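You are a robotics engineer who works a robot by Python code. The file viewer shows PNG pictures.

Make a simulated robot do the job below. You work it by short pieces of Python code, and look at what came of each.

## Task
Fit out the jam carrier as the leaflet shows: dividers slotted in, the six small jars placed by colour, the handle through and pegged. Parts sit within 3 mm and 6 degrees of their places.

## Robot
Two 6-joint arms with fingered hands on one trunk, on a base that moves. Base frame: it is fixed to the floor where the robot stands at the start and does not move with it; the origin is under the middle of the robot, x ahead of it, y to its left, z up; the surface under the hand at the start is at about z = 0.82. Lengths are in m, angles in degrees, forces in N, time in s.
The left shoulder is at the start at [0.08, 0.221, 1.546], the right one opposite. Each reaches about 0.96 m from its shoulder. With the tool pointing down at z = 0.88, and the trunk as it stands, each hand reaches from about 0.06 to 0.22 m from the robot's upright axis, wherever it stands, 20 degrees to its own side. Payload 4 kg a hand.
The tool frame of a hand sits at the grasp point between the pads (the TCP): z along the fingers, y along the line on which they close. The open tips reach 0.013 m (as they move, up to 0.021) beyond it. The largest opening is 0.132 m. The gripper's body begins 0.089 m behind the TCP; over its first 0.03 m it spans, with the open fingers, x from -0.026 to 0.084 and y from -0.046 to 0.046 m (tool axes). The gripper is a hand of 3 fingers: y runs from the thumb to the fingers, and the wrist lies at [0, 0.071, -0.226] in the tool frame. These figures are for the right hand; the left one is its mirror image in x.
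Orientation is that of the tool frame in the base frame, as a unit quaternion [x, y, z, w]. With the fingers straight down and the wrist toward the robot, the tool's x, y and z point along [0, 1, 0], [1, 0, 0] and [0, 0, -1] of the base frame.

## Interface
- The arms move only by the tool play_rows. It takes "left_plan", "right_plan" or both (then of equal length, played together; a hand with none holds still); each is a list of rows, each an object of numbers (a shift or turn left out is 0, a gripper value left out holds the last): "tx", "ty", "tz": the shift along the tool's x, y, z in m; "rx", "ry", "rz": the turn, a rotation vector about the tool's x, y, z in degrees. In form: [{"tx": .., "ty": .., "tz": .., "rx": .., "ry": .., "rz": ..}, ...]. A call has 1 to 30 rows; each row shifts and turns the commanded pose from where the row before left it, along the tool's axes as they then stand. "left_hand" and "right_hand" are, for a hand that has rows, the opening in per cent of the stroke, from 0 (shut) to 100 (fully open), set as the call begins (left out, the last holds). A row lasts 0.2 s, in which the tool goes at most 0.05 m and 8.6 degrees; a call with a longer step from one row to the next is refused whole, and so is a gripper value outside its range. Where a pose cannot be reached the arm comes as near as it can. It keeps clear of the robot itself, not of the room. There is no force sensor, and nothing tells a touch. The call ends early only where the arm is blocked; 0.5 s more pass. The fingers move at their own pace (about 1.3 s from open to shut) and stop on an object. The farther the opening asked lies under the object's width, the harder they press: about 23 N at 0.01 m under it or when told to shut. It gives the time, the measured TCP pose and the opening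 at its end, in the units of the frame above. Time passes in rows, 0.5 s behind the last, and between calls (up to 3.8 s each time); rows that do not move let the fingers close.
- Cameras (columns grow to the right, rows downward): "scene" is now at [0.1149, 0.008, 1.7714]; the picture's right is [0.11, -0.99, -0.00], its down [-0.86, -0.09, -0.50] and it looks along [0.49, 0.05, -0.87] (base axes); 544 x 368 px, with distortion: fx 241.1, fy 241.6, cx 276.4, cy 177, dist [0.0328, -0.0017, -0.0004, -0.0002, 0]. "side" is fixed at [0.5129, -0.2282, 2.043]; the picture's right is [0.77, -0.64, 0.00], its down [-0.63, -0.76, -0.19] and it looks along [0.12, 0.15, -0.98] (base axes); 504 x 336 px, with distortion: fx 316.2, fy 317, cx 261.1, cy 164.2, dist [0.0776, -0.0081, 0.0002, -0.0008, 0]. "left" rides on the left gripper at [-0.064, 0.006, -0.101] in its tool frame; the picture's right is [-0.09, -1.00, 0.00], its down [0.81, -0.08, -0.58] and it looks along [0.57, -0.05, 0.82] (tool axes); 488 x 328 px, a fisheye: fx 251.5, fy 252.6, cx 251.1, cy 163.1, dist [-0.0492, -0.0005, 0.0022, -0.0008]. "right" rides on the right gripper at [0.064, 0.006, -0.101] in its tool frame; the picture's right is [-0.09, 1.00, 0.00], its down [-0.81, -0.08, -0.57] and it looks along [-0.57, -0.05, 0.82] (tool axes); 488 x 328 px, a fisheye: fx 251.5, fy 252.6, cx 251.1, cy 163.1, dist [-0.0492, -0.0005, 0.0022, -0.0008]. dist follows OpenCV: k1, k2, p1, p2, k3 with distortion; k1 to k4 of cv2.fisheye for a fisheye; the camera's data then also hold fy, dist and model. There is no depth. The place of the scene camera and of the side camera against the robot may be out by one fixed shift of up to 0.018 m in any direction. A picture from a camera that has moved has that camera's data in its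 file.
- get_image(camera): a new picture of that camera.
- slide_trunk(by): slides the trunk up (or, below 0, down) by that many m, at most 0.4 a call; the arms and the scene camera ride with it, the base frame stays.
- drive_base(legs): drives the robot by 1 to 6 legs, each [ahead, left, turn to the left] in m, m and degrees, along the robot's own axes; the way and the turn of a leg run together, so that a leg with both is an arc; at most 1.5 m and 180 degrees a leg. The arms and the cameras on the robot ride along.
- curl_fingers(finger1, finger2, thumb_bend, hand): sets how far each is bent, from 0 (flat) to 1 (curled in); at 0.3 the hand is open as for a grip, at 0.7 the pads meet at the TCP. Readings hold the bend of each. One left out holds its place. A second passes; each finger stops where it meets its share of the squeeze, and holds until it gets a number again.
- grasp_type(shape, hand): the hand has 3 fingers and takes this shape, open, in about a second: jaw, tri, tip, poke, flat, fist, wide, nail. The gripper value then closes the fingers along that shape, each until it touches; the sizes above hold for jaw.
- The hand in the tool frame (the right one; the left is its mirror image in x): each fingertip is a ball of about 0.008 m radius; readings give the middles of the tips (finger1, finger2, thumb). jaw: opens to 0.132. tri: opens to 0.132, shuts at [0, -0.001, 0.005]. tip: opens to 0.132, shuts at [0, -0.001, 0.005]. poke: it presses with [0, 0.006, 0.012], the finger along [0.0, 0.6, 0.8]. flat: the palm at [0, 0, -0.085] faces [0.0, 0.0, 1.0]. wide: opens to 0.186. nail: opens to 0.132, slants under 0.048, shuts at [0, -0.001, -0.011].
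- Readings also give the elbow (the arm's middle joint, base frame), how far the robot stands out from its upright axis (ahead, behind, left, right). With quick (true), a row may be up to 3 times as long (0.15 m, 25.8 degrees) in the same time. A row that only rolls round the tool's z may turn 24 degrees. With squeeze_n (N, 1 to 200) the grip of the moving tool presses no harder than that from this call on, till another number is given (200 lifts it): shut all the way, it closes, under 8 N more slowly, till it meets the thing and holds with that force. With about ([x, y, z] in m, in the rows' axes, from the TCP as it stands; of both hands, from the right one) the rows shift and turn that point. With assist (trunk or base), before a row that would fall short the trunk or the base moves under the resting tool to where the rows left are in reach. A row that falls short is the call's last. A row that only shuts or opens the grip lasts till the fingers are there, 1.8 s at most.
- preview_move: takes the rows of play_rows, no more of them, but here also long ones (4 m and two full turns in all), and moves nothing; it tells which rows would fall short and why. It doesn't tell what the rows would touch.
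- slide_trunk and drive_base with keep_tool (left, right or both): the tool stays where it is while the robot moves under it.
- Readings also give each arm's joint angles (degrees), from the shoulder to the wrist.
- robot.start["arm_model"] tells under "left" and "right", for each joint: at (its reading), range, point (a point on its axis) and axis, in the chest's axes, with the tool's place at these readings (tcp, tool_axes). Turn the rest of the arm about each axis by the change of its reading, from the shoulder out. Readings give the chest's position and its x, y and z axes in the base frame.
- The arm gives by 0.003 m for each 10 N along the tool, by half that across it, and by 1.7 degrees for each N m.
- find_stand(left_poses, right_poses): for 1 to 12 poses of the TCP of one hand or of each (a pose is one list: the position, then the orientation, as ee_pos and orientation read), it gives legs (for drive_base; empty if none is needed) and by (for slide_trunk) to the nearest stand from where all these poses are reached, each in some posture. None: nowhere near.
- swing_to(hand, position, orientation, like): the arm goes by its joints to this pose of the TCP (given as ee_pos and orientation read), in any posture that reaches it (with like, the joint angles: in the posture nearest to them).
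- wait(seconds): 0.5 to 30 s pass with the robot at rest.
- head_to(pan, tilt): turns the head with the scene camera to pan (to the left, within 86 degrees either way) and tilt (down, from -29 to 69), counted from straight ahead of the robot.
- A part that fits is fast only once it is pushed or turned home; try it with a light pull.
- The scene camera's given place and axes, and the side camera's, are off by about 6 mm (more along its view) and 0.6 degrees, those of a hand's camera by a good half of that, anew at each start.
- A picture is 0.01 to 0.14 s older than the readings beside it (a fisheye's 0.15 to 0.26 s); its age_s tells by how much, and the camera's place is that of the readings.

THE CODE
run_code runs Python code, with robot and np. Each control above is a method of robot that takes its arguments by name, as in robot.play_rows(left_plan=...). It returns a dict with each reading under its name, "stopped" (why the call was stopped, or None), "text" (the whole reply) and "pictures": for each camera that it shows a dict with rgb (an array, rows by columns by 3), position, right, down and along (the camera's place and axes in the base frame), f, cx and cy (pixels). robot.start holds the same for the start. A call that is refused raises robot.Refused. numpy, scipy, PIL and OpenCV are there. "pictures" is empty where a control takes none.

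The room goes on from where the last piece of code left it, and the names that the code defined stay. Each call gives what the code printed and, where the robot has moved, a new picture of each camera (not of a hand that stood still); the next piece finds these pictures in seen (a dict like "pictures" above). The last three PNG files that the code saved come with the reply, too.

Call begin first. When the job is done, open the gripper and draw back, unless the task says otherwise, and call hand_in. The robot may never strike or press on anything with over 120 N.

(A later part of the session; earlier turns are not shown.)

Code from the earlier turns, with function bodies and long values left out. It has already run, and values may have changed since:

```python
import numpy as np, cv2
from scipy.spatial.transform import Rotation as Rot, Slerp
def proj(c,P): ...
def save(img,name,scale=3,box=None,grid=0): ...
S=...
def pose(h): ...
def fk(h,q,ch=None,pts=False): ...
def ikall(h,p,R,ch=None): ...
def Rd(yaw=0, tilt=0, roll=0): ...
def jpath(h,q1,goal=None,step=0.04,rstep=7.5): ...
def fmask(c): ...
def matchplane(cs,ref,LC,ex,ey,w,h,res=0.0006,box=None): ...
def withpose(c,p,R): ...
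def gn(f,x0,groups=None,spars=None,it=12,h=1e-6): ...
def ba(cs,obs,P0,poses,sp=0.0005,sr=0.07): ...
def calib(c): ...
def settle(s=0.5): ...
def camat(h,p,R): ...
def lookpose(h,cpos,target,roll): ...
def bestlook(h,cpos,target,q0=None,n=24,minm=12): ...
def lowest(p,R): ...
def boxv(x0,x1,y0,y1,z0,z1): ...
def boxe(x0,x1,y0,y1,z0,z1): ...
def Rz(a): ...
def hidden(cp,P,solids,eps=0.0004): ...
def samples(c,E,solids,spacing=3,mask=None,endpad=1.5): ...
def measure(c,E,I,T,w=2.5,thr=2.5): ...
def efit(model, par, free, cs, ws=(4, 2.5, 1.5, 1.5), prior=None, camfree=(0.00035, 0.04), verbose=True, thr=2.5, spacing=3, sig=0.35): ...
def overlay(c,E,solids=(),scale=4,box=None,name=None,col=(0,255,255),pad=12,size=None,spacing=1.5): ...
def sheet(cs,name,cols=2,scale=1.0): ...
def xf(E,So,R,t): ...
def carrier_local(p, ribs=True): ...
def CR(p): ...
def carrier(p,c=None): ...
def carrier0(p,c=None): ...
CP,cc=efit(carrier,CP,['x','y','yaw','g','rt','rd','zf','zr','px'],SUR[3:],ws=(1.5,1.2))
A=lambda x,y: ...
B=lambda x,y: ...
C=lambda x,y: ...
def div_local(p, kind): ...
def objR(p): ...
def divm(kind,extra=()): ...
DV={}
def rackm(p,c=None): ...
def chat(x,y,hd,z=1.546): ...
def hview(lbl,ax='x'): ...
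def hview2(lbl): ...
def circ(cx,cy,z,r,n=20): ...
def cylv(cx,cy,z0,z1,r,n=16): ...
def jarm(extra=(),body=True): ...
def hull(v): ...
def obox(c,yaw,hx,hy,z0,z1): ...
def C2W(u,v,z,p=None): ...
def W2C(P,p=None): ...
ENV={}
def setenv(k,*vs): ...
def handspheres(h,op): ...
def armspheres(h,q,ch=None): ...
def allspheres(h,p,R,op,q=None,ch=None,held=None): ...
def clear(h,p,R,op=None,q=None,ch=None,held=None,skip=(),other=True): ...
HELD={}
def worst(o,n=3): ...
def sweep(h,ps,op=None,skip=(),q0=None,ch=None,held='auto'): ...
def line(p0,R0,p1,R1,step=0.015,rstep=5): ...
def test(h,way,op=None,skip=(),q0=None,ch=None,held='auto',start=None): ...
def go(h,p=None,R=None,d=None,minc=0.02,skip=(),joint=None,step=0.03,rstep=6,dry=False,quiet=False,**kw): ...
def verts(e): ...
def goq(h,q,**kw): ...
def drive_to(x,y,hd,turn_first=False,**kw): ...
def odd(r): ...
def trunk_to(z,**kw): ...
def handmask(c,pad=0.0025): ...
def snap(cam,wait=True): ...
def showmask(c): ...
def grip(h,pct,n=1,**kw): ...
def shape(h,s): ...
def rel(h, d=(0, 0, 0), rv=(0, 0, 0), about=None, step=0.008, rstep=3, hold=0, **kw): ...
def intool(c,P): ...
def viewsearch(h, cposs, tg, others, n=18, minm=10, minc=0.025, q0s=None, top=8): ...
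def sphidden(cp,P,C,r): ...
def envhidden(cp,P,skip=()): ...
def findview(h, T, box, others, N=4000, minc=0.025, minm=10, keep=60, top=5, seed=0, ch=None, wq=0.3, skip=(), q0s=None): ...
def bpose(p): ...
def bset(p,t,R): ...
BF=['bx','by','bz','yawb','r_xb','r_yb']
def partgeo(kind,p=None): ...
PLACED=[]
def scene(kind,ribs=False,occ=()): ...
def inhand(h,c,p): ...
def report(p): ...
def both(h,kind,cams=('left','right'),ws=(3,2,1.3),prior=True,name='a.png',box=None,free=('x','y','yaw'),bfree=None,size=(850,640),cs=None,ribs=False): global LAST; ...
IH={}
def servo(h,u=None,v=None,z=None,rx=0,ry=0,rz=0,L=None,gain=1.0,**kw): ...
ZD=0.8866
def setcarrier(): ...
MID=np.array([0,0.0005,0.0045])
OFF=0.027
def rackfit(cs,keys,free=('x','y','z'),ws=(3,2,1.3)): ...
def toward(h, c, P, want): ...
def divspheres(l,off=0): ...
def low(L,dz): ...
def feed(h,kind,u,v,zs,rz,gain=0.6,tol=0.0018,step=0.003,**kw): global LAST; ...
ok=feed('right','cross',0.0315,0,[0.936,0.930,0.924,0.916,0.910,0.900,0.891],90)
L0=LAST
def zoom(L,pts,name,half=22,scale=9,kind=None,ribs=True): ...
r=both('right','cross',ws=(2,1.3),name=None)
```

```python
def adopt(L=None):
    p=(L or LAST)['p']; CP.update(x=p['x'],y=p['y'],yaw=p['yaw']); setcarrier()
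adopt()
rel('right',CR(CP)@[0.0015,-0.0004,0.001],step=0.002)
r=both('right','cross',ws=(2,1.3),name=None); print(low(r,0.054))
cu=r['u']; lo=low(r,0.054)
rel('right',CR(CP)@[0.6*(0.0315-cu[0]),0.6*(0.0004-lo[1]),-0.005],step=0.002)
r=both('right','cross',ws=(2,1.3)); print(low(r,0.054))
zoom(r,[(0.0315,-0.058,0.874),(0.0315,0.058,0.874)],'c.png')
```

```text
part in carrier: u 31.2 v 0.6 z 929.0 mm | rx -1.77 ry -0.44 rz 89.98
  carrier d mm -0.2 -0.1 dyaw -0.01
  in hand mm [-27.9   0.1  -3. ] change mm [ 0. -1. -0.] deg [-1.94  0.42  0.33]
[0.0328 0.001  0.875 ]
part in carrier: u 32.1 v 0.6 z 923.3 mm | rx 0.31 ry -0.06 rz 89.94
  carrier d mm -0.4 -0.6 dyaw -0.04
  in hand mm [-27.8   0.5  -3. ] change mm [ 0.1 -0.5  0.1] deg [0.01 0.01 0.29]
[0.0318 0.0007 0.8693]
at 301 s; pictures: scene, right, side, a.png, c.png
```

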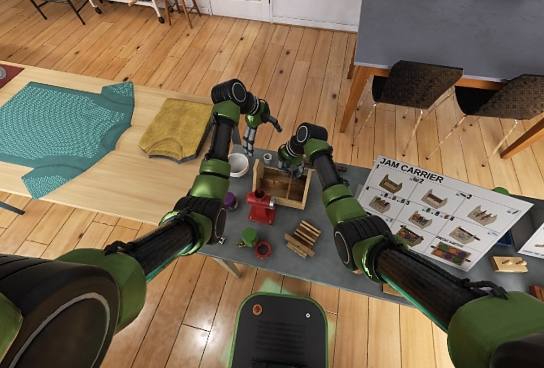

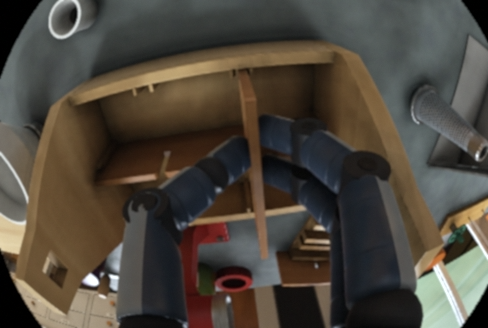

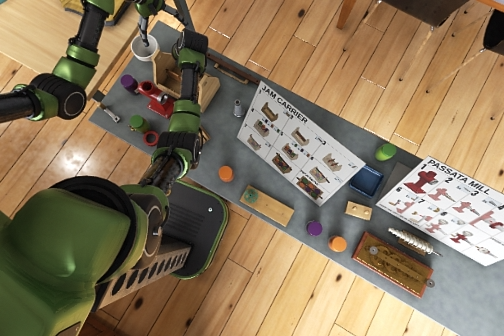

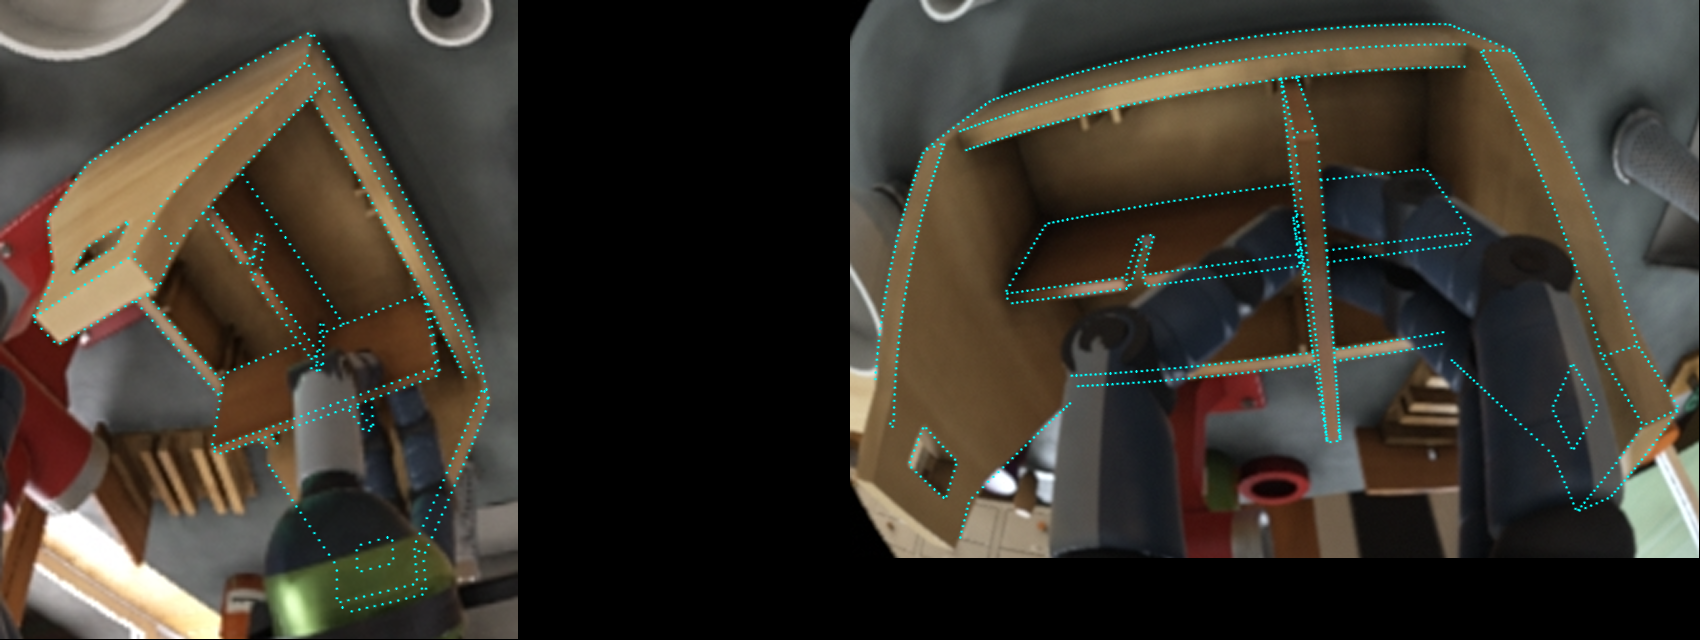

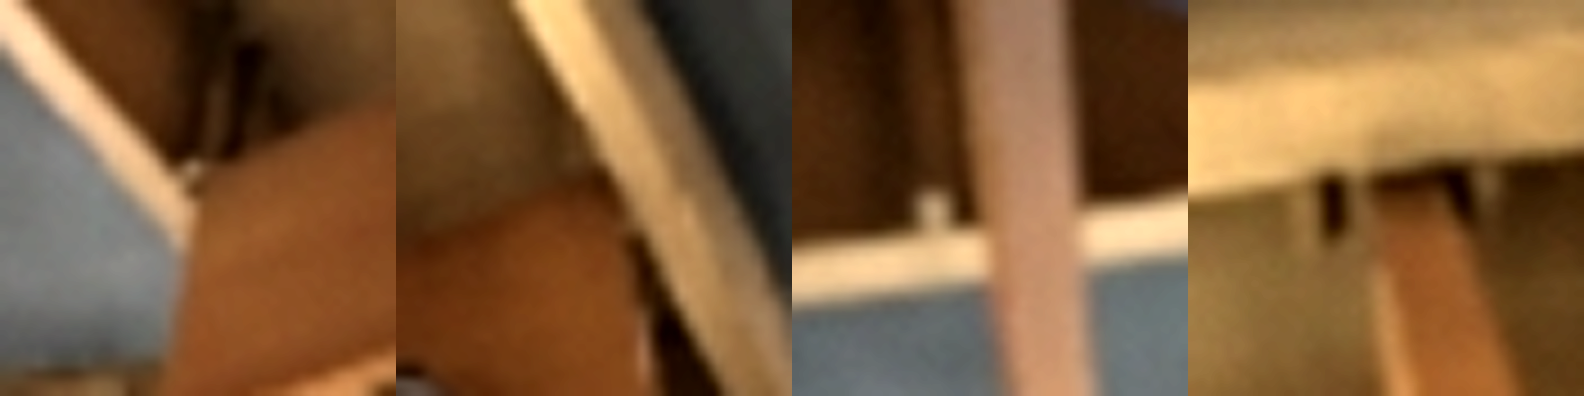

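```python
adopt(); IH['right']=LAST['ih']
ok=feed('right','cross',0.0315,0.0003,[0.916,0.910,0.900,0.890],90)
print(ok, worst(clear('right',*pose('right'),q=S['right_joint angles'],held=None)))
```

```text
-> move mm (u,v,z) [-0.3 -0.2 -7.3] rot [-0.02 -0.13  0.04]
part in carrier: u 32.0 v 0.2 z 917.0 mm | rx 0.28 ry -0.09 rz 90.01
  carrier d mm 0.4 0.0 dyaw 0.07
  in hand mm [-27.9   0.6  -3.1] change mm [-0.1  0.1 -0.2] deg [ 0.52  0.05 -0.02]
  low edge mm [ 31.7   0.2 863. ] open 0.0016
  -> move mm (u,v,z) [-0.3  0.1 -7. ] rot [-0.04 -0.12 -0.  ]
part in carrier: u 31.8 v 0.1 z 910.1 mm | rx 0.12 ry -0.12 rz 90.03
  carrier d mm 0.0 0.6 dyaw 0.07
  in hand mm [-27.9   0.6  -3.1] change mm [-0.1  0.1 -0.1] deg [ 0.36  0.06 -0.02]
  low edge mm [ 31.7   0.2 856.1] open 0.0016
  -> move mm (u,v,z) [ -0.2   0.1 -10.1] rot [-0.05 -0.05 -0.02]
part in carrier: u 31.4 v 0.4 z 899.8 mm | rx -0.33 ry -0.27 rz 90.06
  carrier d mm 0.6 0.6 dyaw -0.00
  in hand mm [-27.8   0.5  -3.1] change mm [ 0.   0.  -0.2] deg [-0.1   0.22 -0.05]
  low edge mm [ 31.8   0.7 845.8] open 0.0016
  -> move mm (u,v,z) [ 0.  -0.1 -9.8] rot [-0.12  0.14 -0.04]
part in carrier: u 31.9 v 0.1 z 889.6 mm | rx 0.16 ry -0.15 rz 89.98
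  carrier d mm 0.3 0.6 dyaw 0.03
  in hand mm [-27.8   0.7  -2.9] change mm [0.  0.3 0. ] deg [ 0.41  0.56 -0.36]
  low edge mm [ 31.7   0.3 835.6] open 0.0017
True in0:finger 4 carrier:finger 12 table:ttip 51
at 308 s; pictures: scene, right, side, a.png
```

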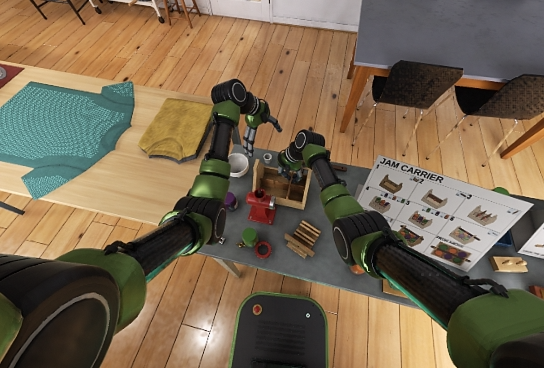

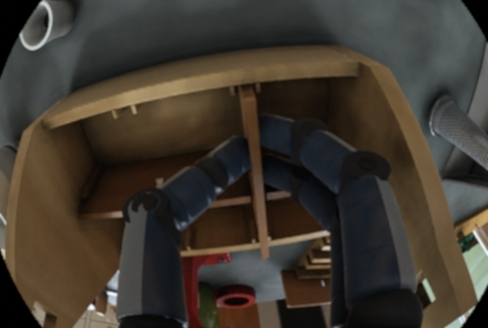

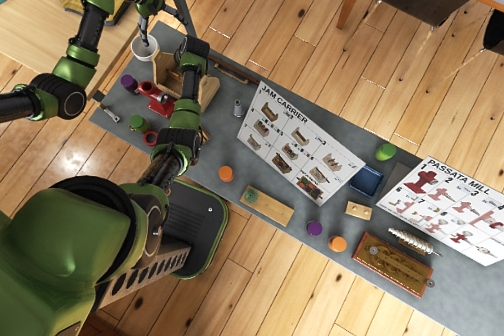

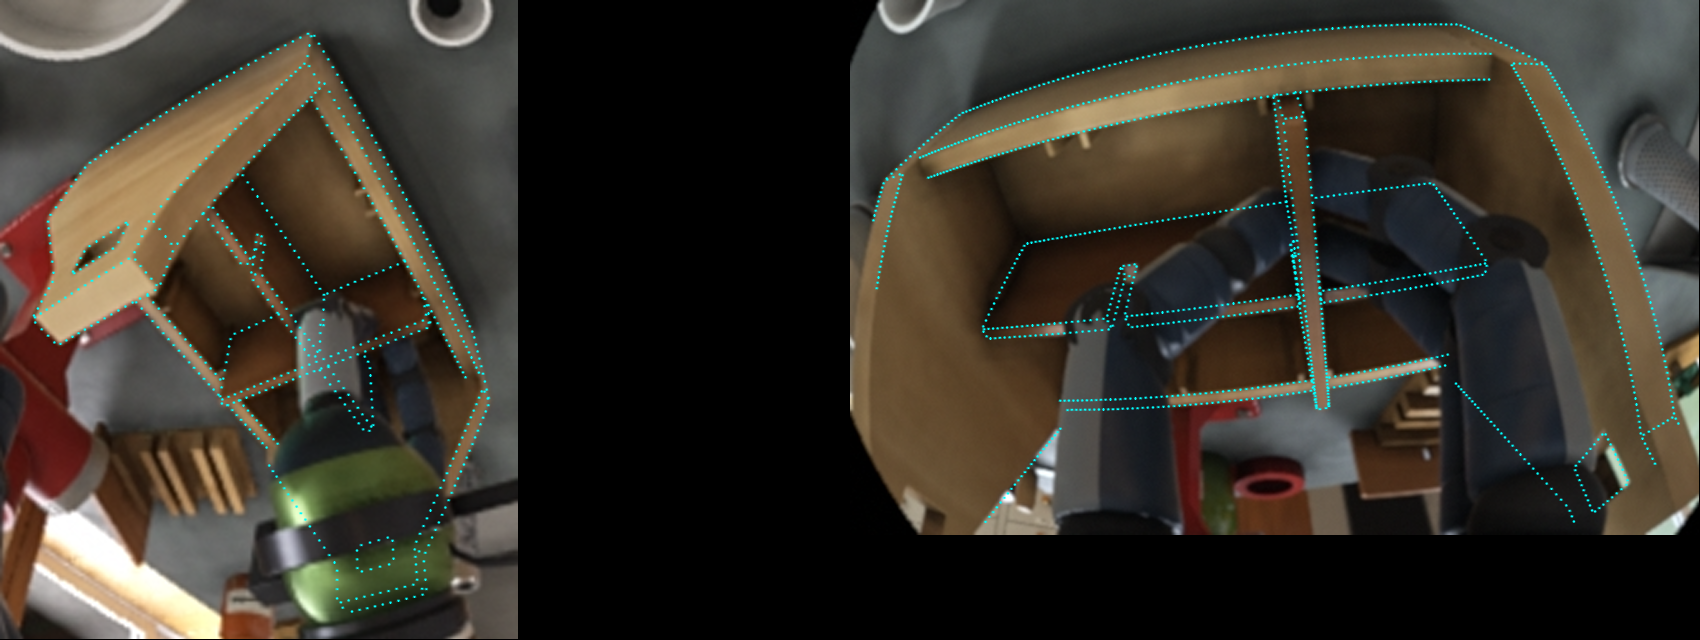

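```python
rel('right',[0,0,-0.0055],step=0.002)
r=both('right','cross',ws=(2,1.3),name=None)
rel('right',[0,0,0.002],step=0.002)
grip('right',9,3); HELD.pop('right')
rel('right',[0,0,0.025],step=0.006)
rel('right',CR(CP)@[-0.012,0,0.05],step=0.015)
settle(); cs=[snap('left',False),snap('right',False)]
p=bset(CP,C2W(0.0315,0,ZD),CR(CP)@Rz(90))
p,cc=efit(scene('cross'),p,['x','y','yaw']+BF,cs,ws=(2.5,1.5,1.2)); report(p)
sheet([overlay(c,*scene('cross')(p),size=(850,640),spacing=3) for c in cc],'a.png',2)
```

```text
part in carrier: u 31.5 v 0.3 z 886.5 mm | rx -0.28 ry -0.11 rz 89.94
  carrier d mm 0.5 0.2 dyaw -0.17
  in hand mm [-27.9   0.8  -3.5] change mm [-0.   0.3 -0.5] deg [ 0.03  0.55 -0.21]
n 1220 med px 0.19 x=0.6372(0.0003) y=0.3898(0.0003) yaw=20.30(0.05) bx=0.6487(0.0005) by=0.3601(0.0003) bz=0.8864(0.0004) yawb=110.09(0.14) r_xb=0.11(0.20) r_yb=-0.00(0.41)
part in carrier: u 31.8 v 0.5 z 886.4 mm | rx 0.11 ry -0.00 rz 89.79
at 314 s; pictures: scene, right, side, a.png
```

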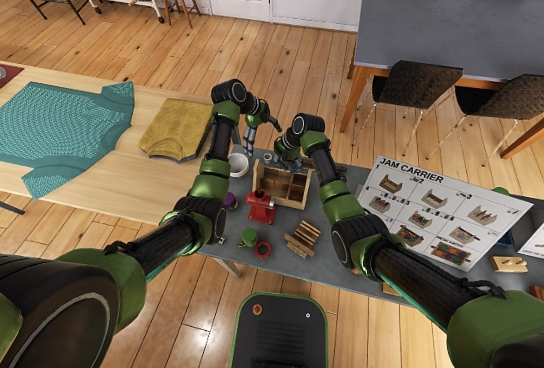

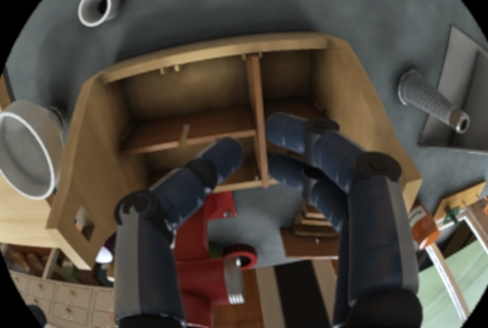

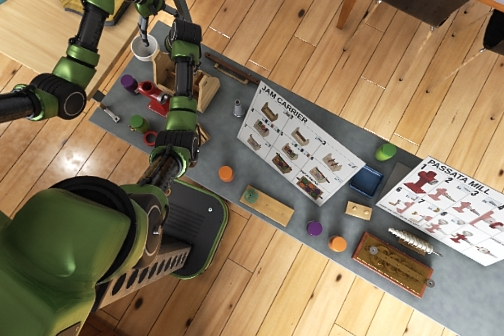

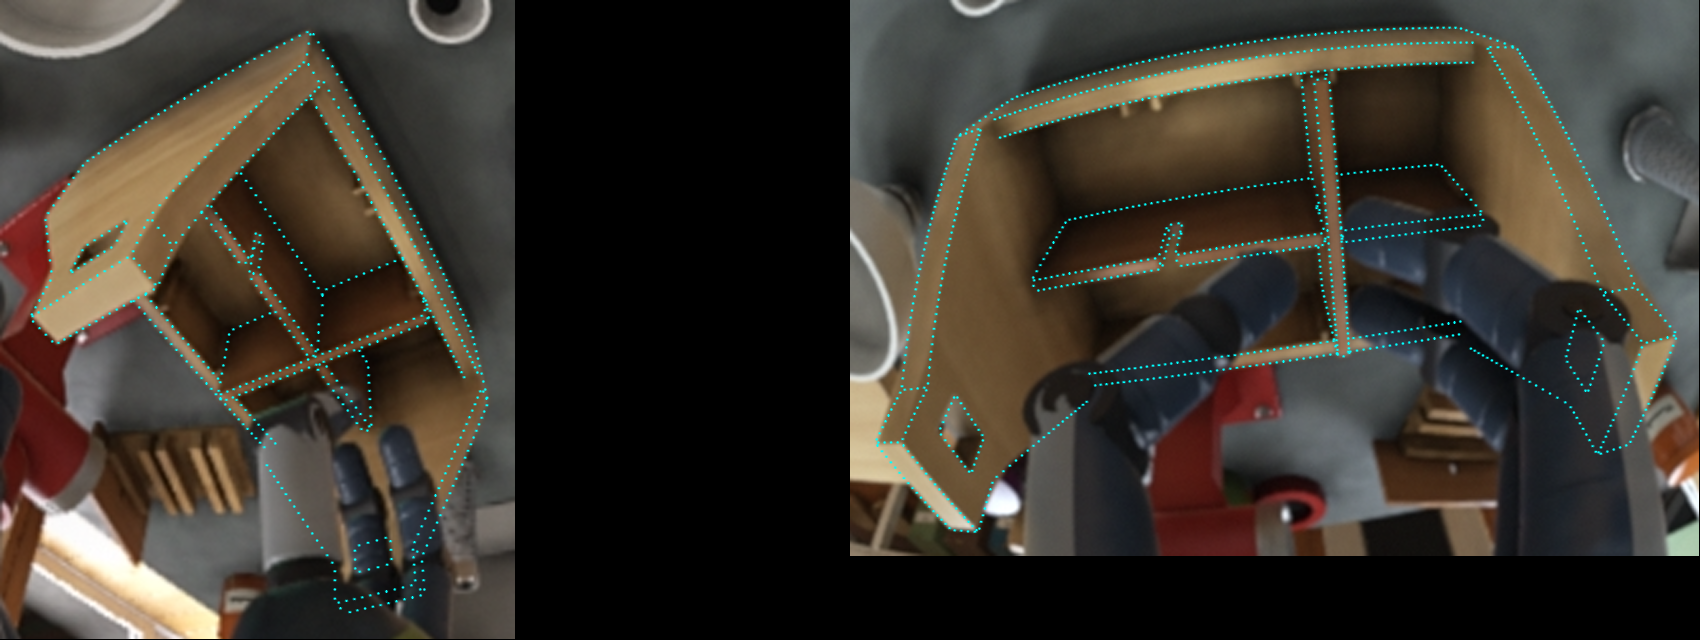

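```python
CP.update(x=p['x'],y=p['y'],yaw=p['yaw']); PLACED.append(('cross',np.array([0.0315,0,ZD]),Rz(90))); setcarrier()
go('right',d=[0,0,0.12],minc=0.008)
goq('right',[5,-12,0,135,20,-95,90],step=0.04,rstep=7.5,dry=True)
d=DV['near']; Rg=Rd(180+d['yaw'],5); 
pg=np.array([d['x'],d['y'],d['z']-0.0075])-Rg@MID-Rg[:,0]*OFF
print(ikall('left',pg,Rg))
for b in((0.1,-0.12,5),(0.12,-0.08,0),(0.08,-0.1,20)):
    ch=chat(*b,1.51); print(b)
    test('left',[(pg,Rg)],op=0.016,skip=('d_near',),ch=ch,start=(pg+[0,0,0.2],Rg),q0=[10,0,0,110,20,-80,140])
Rp=Rd(CP['yaw']+90,5); pp=C2W(-0.0315,OFF,ZD-0.0075)-Rp@MID
test('left',[(pp+[0,0,0.07],Rp),(pp,Rp)],op=0.012,q0=[-10,20,0,70,40,-70,100],start=(pp+[0,0,0.18],Rp))
```

```text
right t 316 [0.669  0.3786 1.0766] err [-1.2 -1.5 -0.7] 0.3 deg q [-20.  32.   0.  81.  30. -95. 126.] m 20 err 0 | carrier:finger 21 other:palm/box 26 in0:ttip 57
DRY q [  5. -12.   0. 135.  20. -95.  90.] m 12 err 0 | other:palm/box 33 leaflet:ftip 41 carrier:ttip 46
[array([ -40.8136,   -9.5142,    0.    ,  101.4906,   -7.7124,  -57.7961, -166.4625])]
(0.1, -0.12, 5)
   [0.472 0.239 0.877] q [ 22. -13.   0. 104.  18. -61. 147.] m 14  mill:cam 16 rack:ttip 16 ring:ftip 29
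(0.12, -0.08, 0)
   [0.472 0.239 0.877] q [ 24. -20.   0. 110.  17. -59. 150.] m 7  mill:cam 16 rack:ttip 16 ring:ftip 29
(0.08, -0.1, 20)
   [0.472 0.239 0.877] q [ -3.  -3.   0.  95.  12. -59. 158.] m 7  mill:cam 16 rack:ttip 16 ring:ftip 29
   [0.652 0.428 0.954] q [-10.  27.   0.  68.  35. -92.  95.] m 9  other:arm/palm -52 carrier:finger 10 in0:ttip 54
   [0.652 0.428 0.884] q [-10.  29.   0.  53.  35. -82.  88.] m 23  other:arm/thumb -52 in0:finger 4 carrier:finger 10
at 316 s; pictures: scene, right, side
```

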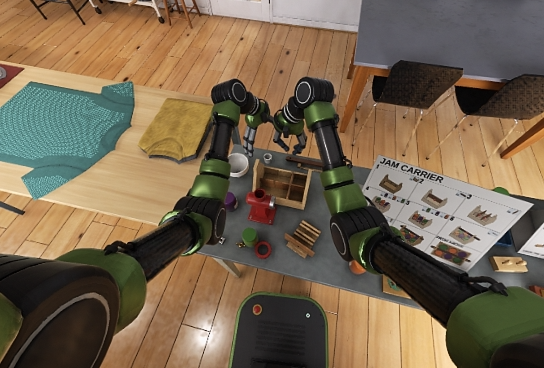

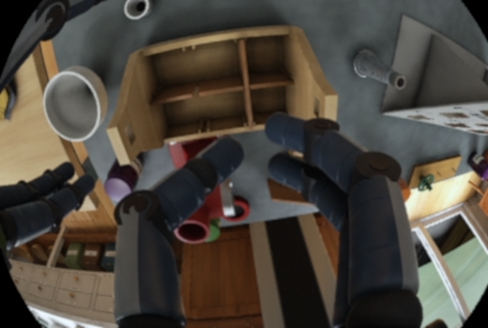

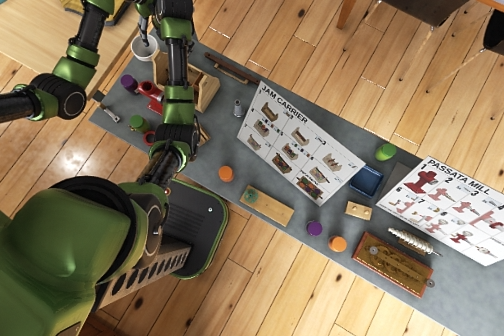

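```python
def drivecheck(x,y,hd,turn_first=False,dz=0):
    x0,y0,h0=S['robot x, y, heading']; dh=(hd-h0+180)%360-180; z=S['chest position'][2]+dz
    n=max(2,int(np.hypot(x-x0,y-y0)/0.03)); m=max(2,int(abs(dh)/4))
    if turn_first: st=[(x0,y0,h0+dh*s) for s in np.linspace(0,1,m)]+[(x0+(x-x0)*s,y0+(y-y0)*s,hd) for s in np.linspace(0,1,n)]
    else: st=[(x0+(x-x0)*s,y0+(y-y0)*s,h0) for s in np.linspace(0,1,n)]+[(x,y,h0+dh*s) for s in np.linspace(0,1,m)]
    o={}
    for b in st:
        ch=chat(*b,z)
        for h in('left','right'):
            q=S[h+'_joint angles']; p,R=fk(h,q,ch)
            for k,v in clear(h,p,R,None,q,ch,HELD.get(h)).items():
                if k not in o or v[0]<o[k][0]: o[k]=(v[0],h[0]+'-'+v[1])
        for k,lg in(('legL',(0.29,0.50)),('legR',(0.868,-1.05))):
            a=np.abs(Rz(b[2]).T@[lg[0]-b[0],lg[1]-b[1],0])[:2]-0.17; dd=np.linalg.norm(np.maximum(a,0))-0.1-0.025
            if k not in o or dd<o[k][0]: o[k]=(dd,'base')
        dd=-0.315-W2C([b[0],b[1],0],CP0)[1]-0.10
        if 'edge' not in o or dd<o['edge'][0]: o['edge']=(dd,'trunk')
    return o
CP0=dict(x=0.638,y=0.3906,yaw=20.7)
def drive(x,y,hd,turn_first=False,minc=0.035):
    o=drivecheck(x,y,hd,turn_first); print('drive',worst(o))
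    if min(v[0] for v in o.values())<minc: raise RuntimeError('drive refused')
    return drive_to(x,y,hd,turn_first)
go('left',d=[-0.01,0.03,0.05])
goq('right',[-5,-5,0,135,15,-95,70],step=0.04,rstep=7.5)
goq('left',[5,0,0,128,20,-90,140],step=0.04,rstep=7.5)
drive(0.07,-0.15,5)
```

```text
left t 317 [0.6617 0.5206 1.0931] err [-0.4 -0.7  1.8] 0.1 deg q [  1.  32.   0.  82.  33. -86. 148.] m 24 err 0 | other:box/palm 33 carrier:ftip 36 mill:ftip 85
right t 319 [0.7119 0.1459 1.1524] err [1.2 0.9 0.3] 0.4 deg q [ -5.  -5.   0. 135.  15. -95.  70.] m 12 err 0 | other:palm/box 56 leaflet:ftip 56 carrier:ttip 70
left t 321 [0.4705 0.5158 1.096 ] err [-0.2 -2.8 -0.3] 0.4 deg q [  5.   0.   0. 128.  20. -90. 140.] m 19 err 0 | carrier:ftip 76 mill:ftip 90 bowl:ftip 154
drive legL:base 78 leaflet:r-ftip 92 mill:l-ttip 95
base [0.0704, -0.1488, 4.8] chest [0.0719, -0.1502, 1.5095]
at 324 s; pictures: scene, right, left, side
```

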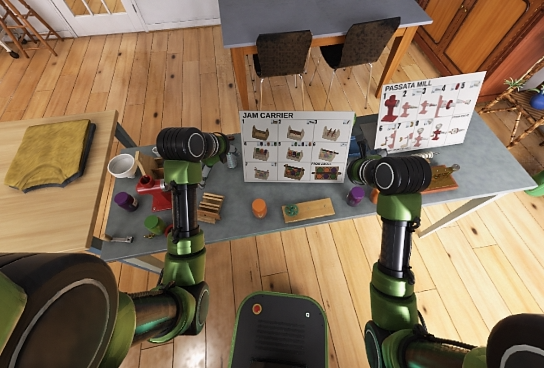

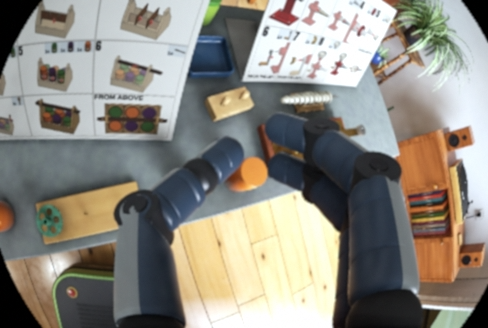

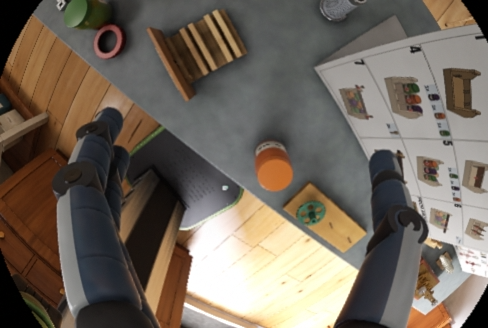

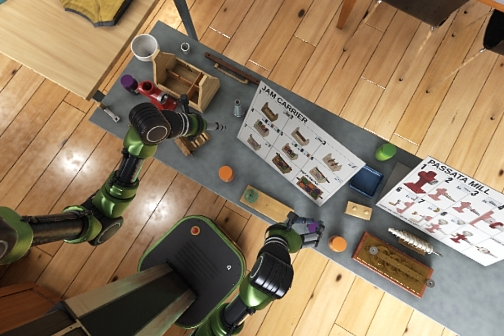

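```python
grip('left',14)
go('left',pg+[0,0,0.16],Rg,joint=True)
go('left',pg+[0,0,0.09],Rg); c1=snap('left')
go('left',pg+[0,0,0.03],Rg,minc=0.005,step=0.015); c2=snap('left')
p,cc,m=rackfit([c1,c2],['near'],('x','y','z','yaw'))
DV['near'].update(x=p['x_near'],y=p['y_near'],yaw=p['yaw_near'])
want=MID+[OFF,0,0]
p,cc,m=rackfit([c2],['near'],('x','y'))
dd=toward('left',c2,[p['x_near'],p['y_near'],0.8805-0.0075],want); print(dd)
rel('left',dd+[0,0,0.004],step=0.006)
c=snap('left'); p,cc,m=rackfit([c],['near'],('x','y')); dd=toward('left',c,[p['x_near'],p['y_near'],0.8805-0.0075],want); print(dd)
rel('left',dd,step=0.004)
c=snap('left'); p,cc,m=rackfit([c],['near']); dd=toward('left',c,[p['x_near'],p['y_near'],p['z']-0.0075],want); print(dd,S['left_fingertips'])
overlay(c,*m(p),scale=3,box=(100,0,400,328),name='a.png',spacing=3);
```

```text
left t 328 [0.475  0.2389 1.037 ] err [ 2.5  0.2 -0.1] 0.1 deg q [ 24.  -3.   0. 122.  17. -88. 154.] m 18 err 0 | mill:ftip 66 carrier:thumb 121 gA:ttip 122
left t 330 [0.472  0.2384 0.9667] err [-0.5 -0.3 -0.4] 0.2 deg q [ 24.  -6.   0. 113.  17. -77. 150.] m 18 err 0 | mill:ftip 64 d_near:ttip 73 gA:finger 81
left t 332 [0.4712 0.2367 0.9097] err [-1.3 -2.   2.6] 0.2 deg q [ 24.  -7.   0. 104.  18. -67. 147.] m 22 err 0 | d_near:ttip 13 mill:cam 31 rack:ttip 46
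n 250 med px 0.19 x_near=0.4710(0.0003) y_near=0.2113(0.0004) yaw_near=-1.51(0.07) z=0.8807(0.0009)
n 141 med px 0.19 x_near=0.4715(0.0001) y_near=0.2109(0.0003)
[ 0.0016  0.0011 -0.0326]
n 160 med px 0.27 x_near=0.4707(0.0000) y_near=0.2111(0.0002)
[ 0.     -0.0011 -0.0036]
n 166 med px 0.37 x_near=0.4704(0.0001) y_near=0.2120(0.0003) z=0.8815(0.0007)
[-0.0002  0.0009  0.0003] [[-0.0122, 0.0167, 0.0047], [0.0114, 0.0169, 0.0048], [-0.0002, -0.0182, 0.004]]
at 336 s; pictures: scene, left, side, a.png
```

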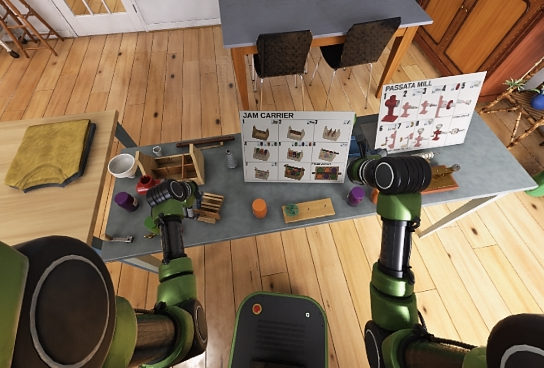

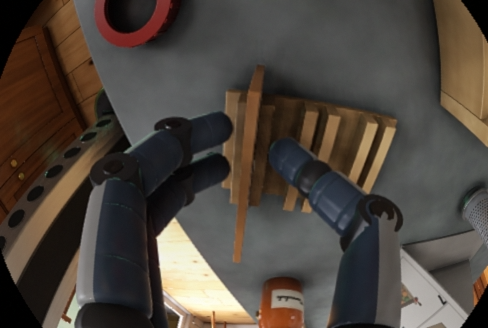

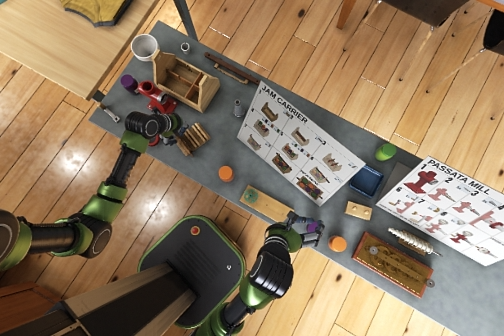

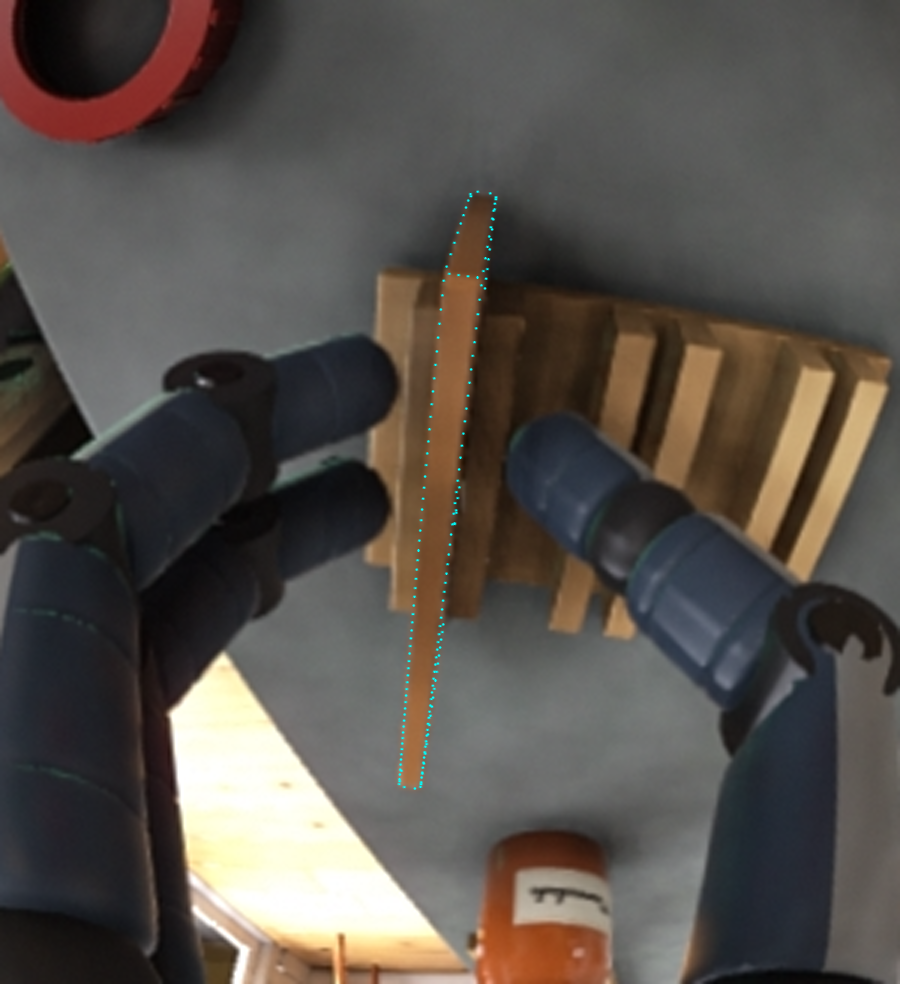

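```python
rel('left',[-0.0004,0,0])
grip('left',0,4); print(S['left_opening'],S['left_fingertips'])
rel('left',[0,0,0.03],step=0.005); rel('left',[0,0,0.05],step=0.01)
ENV.pop('d_near'); HELD['left']=divspheres(0.0595,OFF)
go('left',d=[0,0,0.13],step=0.025)
goq('left',[10,10,0,118,30,-103,125])
drive(0.145,0.08,28,turn_first=True)
c=snap('left'); save(c,'a.png',3,(100,0,400,328))
```

```text
0.0032 [[-0.0125, 0.0092, 0.0036], [0.0118, 0.0087, 0.0039], [0.0005, -0.0062, 0.0027]]
left t 343 [0.4735 0.239  1.0864] err [-0.2  1.8  0.3] 0.4 deg q [ 24.   1.   0. 127.  17. -97. 156.] m 16 err 0 | mill:held 56 rack:held 56 ring:held 59
left t 346 [0.5708 0.1553 1.1018] err [ 1.  -0.6  1.2] 0.3 deg q [  10.   10.    0.  118.   30. -103.  125.] m 12 err 0 | mill:held 61 carrier:held 87 cone:held 125
drive mill:l-held 54 legL:base 79 carrier:l-held 85
base [0.1466, 0.0768, 28.1] chest [0.1452, 0.0771, 1.5098]
at 350 s; pictures: scene, right, left, side, a.png
```

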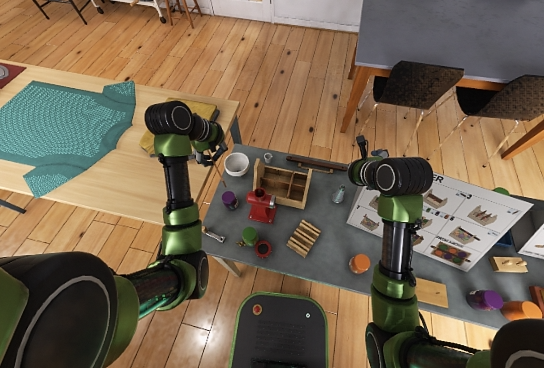

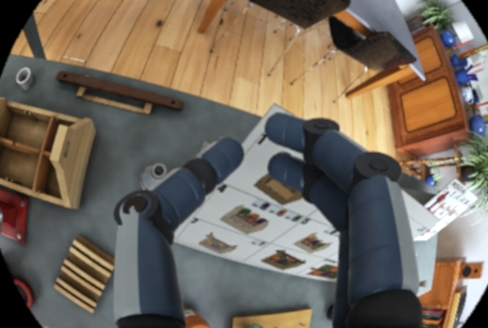

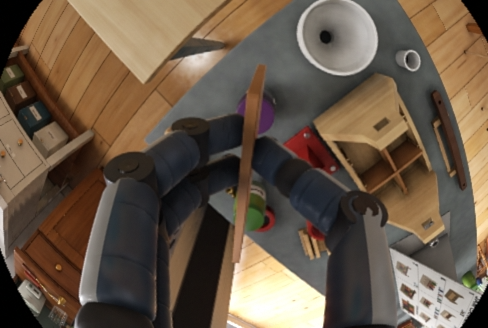

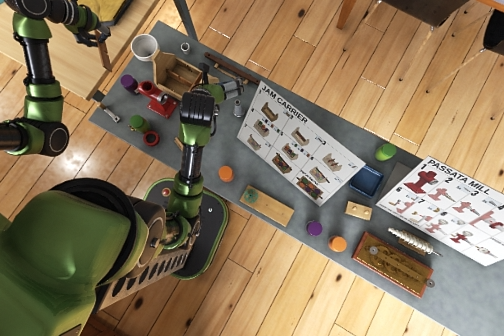

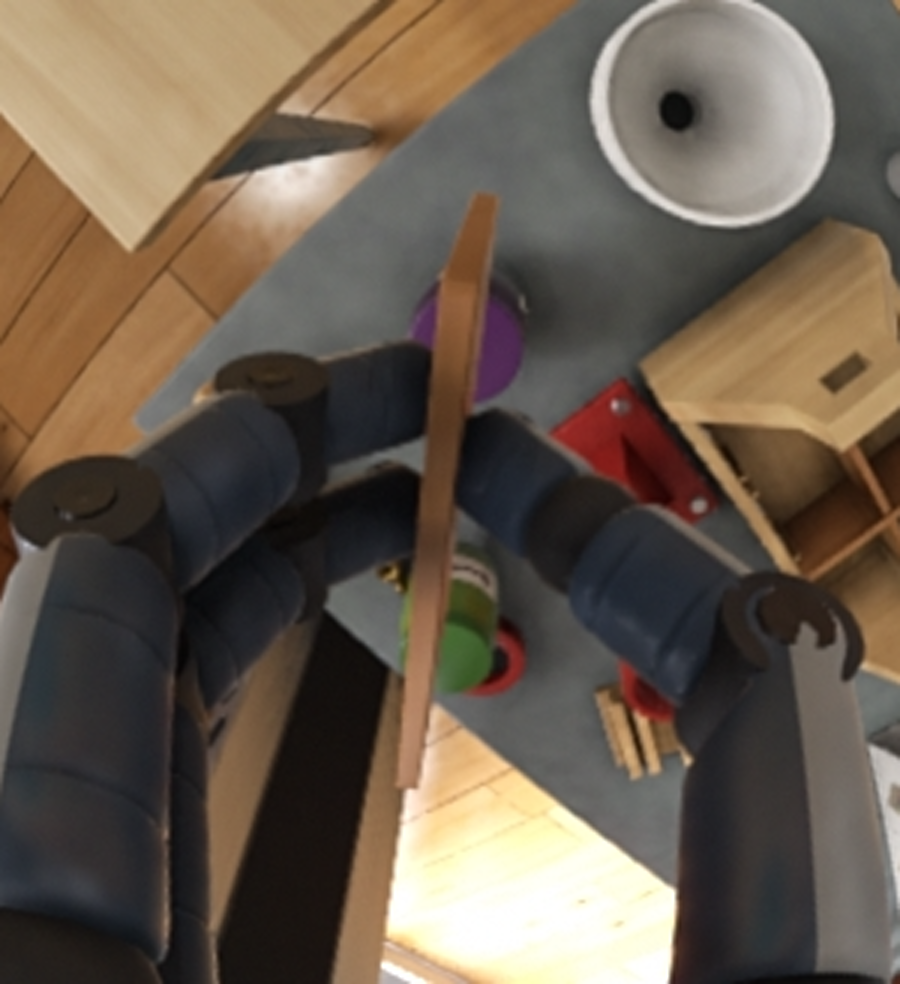

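```python
go('left',pp+[0,0,0.195],Rp,joint=True)
grip('right',100)
T=[C2W(*a) for a in((-0.028,0.055,0.876),(-0.028,-0.055,0.878),(-0.028,0,0.89),(-0.028,-0.055,0.93),(-0.028,0.055,0.93),(-0.028,-0.02,0.92),(-0.028,0.0,0.905))]
oth=[(pp+[0,0,z],Rp) for z in(0.19,0.12,0,0.06)]
VS=findview('right',T,[(0.0,0.17),(-0.2,0.2),(0.97,1.15)],oth,minc=0.025)
```

```text
left t 352 [0.6513 0.4284 1.0781] err [-0.6  0.5 -0.4] 0.2 deg q [ -10.   30.    0.   83.   37. -108.  106.] m 7 err 0 | mill:held 32 carrier:held 37 bowl:held 115
0 s 0.61 xxxxxxx cam [0.133 0.151 1.065] [-10.  23.   0.  70.  44. -45. 130.] carrier:ftip 27 other: 42
1 s 0.59 xxxxxxx cam [0.136 0.15  1.074] [ -9.  34.   0.  62.  31. -76. 144.] carrier:finger 29 other: 40
2 s 0.55 xxxxxxx cam [ 0.169 -0.191  1.018] [  6. -14.   0.  90.  64. -80. -39.] oA:arm 30 carrier:ftip 30
3 s 0.52 xxxx.xx cam [ 0.102 -0.185  0.993] [-11.  -7.   0.  95.  30. -74. -50.] mill:ftip 28 rack:thumb 28
4 s 0.51 xxxxxxx cam [0.162 0.147 1.087] [ -8.  32.   0.  67.  27. -74. 156.] carrier:ftip 30 other: 61
at 354 s; pictures: scene, right, left, side
```

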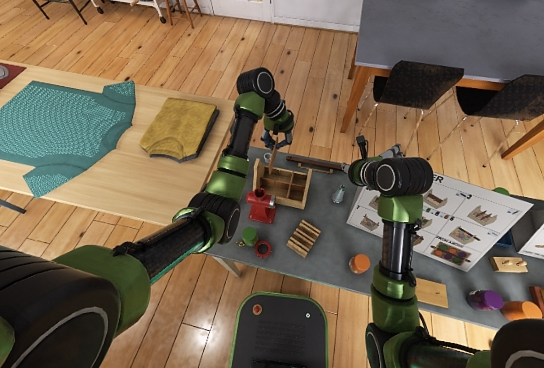

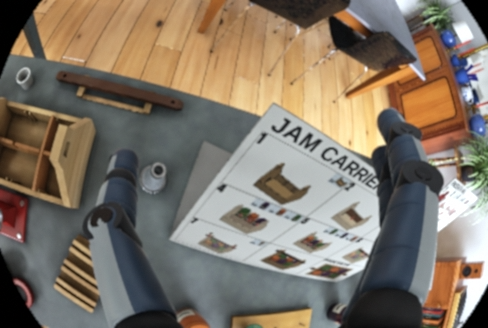

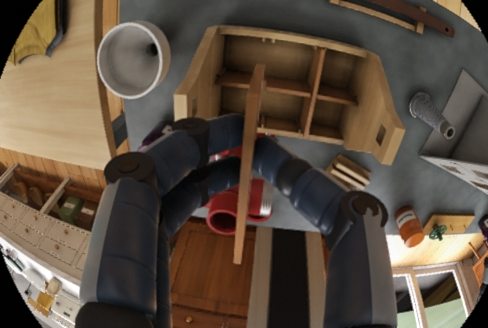

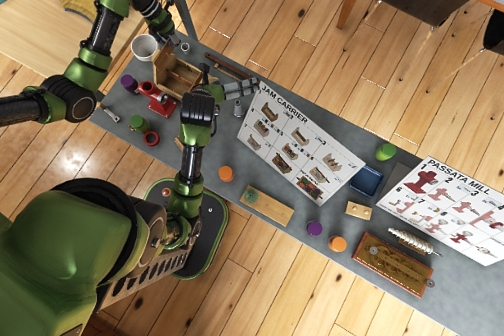

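```python
p,R,q=VS[4]
go('right',d=[-0.03,0.06,0.03])
go('right',p+[0,0,0.09],R,joint=q,minc=0.025); go('right',p,R)
go('left',pp+[0,0,0.11],Rp,minc=0.008,step=0.02)
IH['left']=(np.array([OFF,0.001,-0.0035]),Rot.from_euler('x',180+5,degrees=True).as_matrix())
r=both('left','cross',ws=(6,4,2,1.3))
```

```text
right t 355 [0.6789 0.2073 1.182 ] err [-0.9  2.4 -0.1] 0.3 deg q [-18.   1.   0. 135.   8. -99.  80.] m 12 err 0 | leaflet:ftip 88 other:thumb/box 113 carrier:ttip 115
right t 360 [0.7519 0.3273 1.0963] err [0.  1.3 0.8] 0.4 deg q [ -8.  34.   0.  78.  26. -86. 162.] m 10 err 0 | other:box/palm 43 leaflet:ftip 51 carrier:ttip 83
right t 361 [0.7518 0.3253 1.0061] err [-0.1 -0.7  0.6] 0.4 deg q [ -8.  32.   0.  68.  27. -74. 156.] m 10 err 0 | carrier:ftip 30 other:box/palm 65 leaflet:arm 70
left t 363 [0.651  0.4266 0.9944] err [-0.9 -1.3  0.9] 0.1 deg q [-10.  28.   0.  73.  35. -98.  98.] m 7 err 0 | carrier:finger 22 mill:held 33 in0:held 55
part in carrier: u -29.5 v -0.0 z 999.4 mm | rx -0.35 ry 0.47 rz -89.66
  carrier d mm 0.2 -0.6 dyaw 0.02
  in hand mm [26.1  1.3 -5.2] change mm [-0.9  0.3 -1.7] deg [-0.33 -0.44 -0.42]
at 363 s; pictures: scene, right, left, side, a.png
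```

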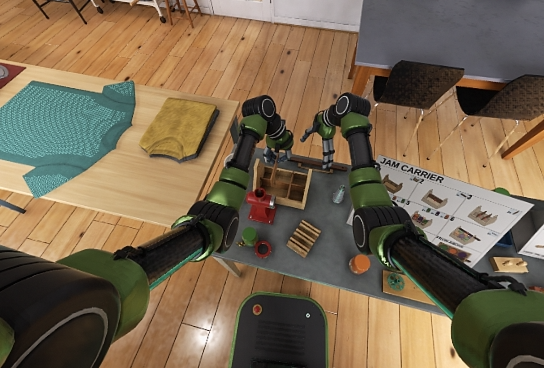

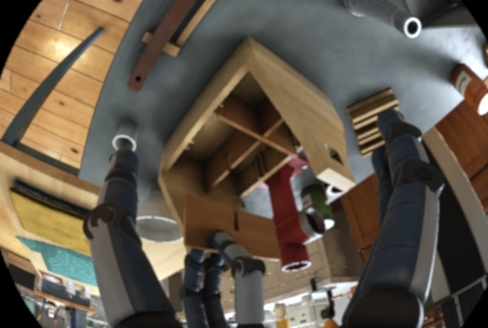

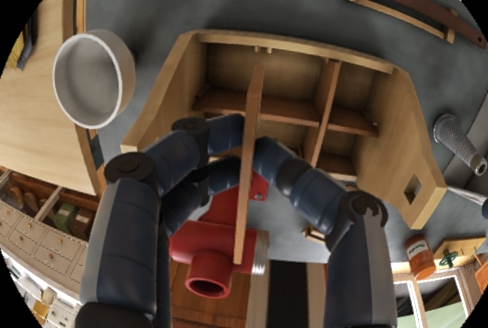

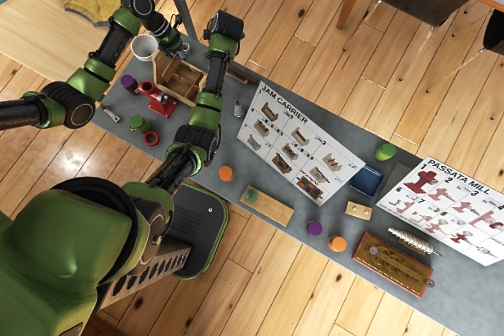

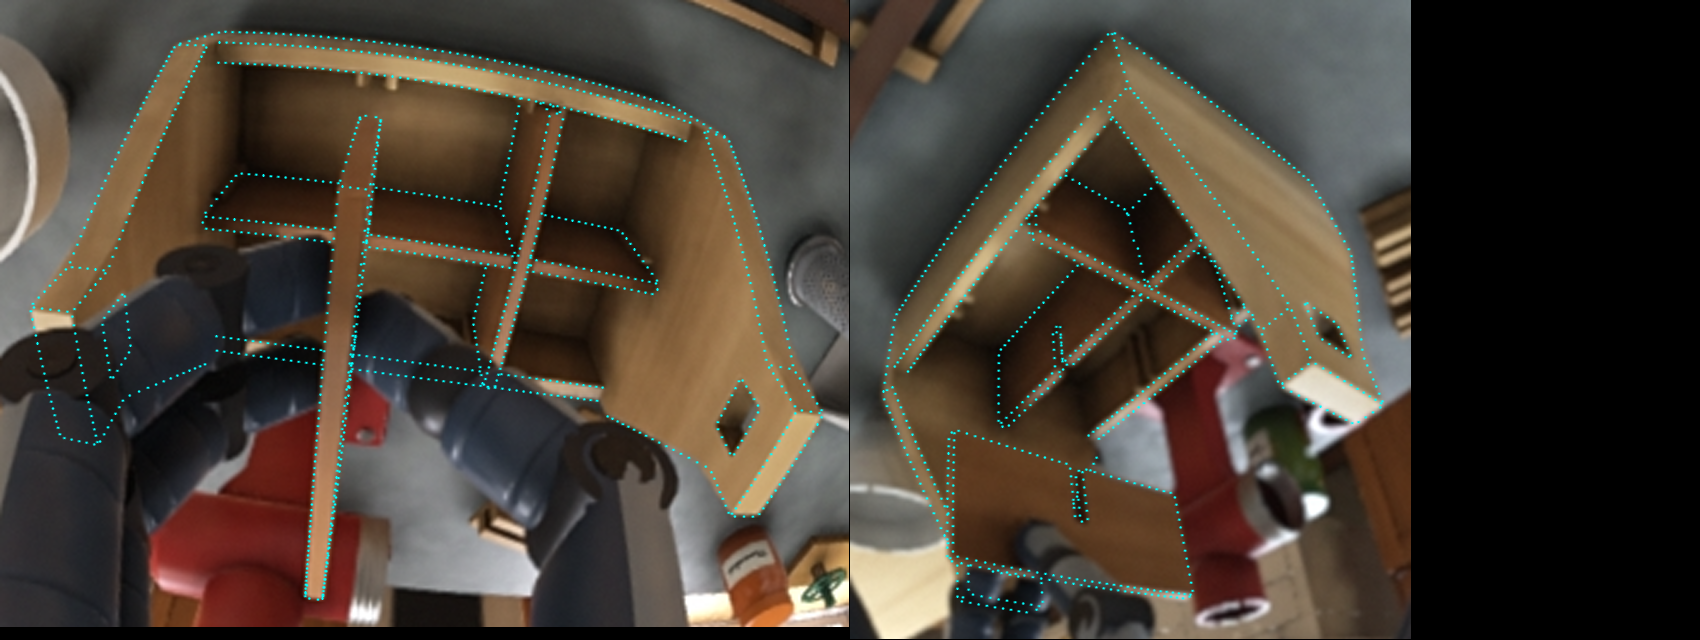

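```python
IH['left']=r['ih']
servo('left',-0.0315,0.0003,0.95,rz=-90,step=0.01)
r=both('left','cross',name=None); IH['left']=r['ih']
ok=feed('left','cross',-0.0315,0.0003,[0.943,0.936,0.930,0.925],-90); print(ok)
```

```text
-> move mm (u,v,z) [ -2.    0.3 -49.4] rot [-0.47 -0.35 -0.34]
part in carrier: u -31.5 v 3.1 z 955.1 mm | rx 0.57 ry 1.13 rz -90.47
  carrier d mm 0.6 -0.1 dyaw 0.01
  in hand mm [23.9  0.8 -8.6] change mm [-2.2 -0.5 -3.4] deg [ 0.45 -0.8   0.71]
  -> move mm (u,v,z) [  0.   -1.7 -12.1] rot [-0.47  0.24  0.29]
part in carrier: u -31.4 v 0.7 z 942.3 mm | rx 0.07 ry 0.41 rz -90.37
  carrier d mm 0.1 -1.2 dyaw 0.03
  in hand mm [24.3  0.9 -9. ] change mm [ 0.5  0.1 -0.4] deg [-0.11 -0.03 -0.09]
  low edge mm [-31.3   1.1 888.3] open 0.0025
  -> move mm (u,v,z) [-0.1 -0.3 -6.3] rot [-0.17  0.03  0.22]
part in carrier: u -31.2 v 0.4 z 937.1 mm | rx 0.33 ry 1.31 rz -90.20
  carrier d mm 0.6 -0.3 dyaw -0.03
  in hand mm [24.   0.9 -9. ] change mm [ 0.1  0.1 -0.4] deg [ 0.05 -1.35 -0.01]
  low edge mm [-30.9   1.6 883.1] open 0.0025
  -> move mm (u,v,z) [-0.2 -0.  -7.1] rot [-0.55  0.14  0.12]
part in carrier: u -31.6 v 1.2 z 932.5 mm | rx 0.31 ry 0.78 rz -90.15
  carrier d mm -0.3 -0.3 dyaw 0.09
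  in hand mm [23.9  1.1 -9.5] change mm [ 0.   0.3 -0.9] deg [-0.11 -1.18 -0.09]
  low edge mm [-31.3   2.  878.5] open 0.0032
CHECK
False
at 371 s; pictures: scene, left, side, a.png
```

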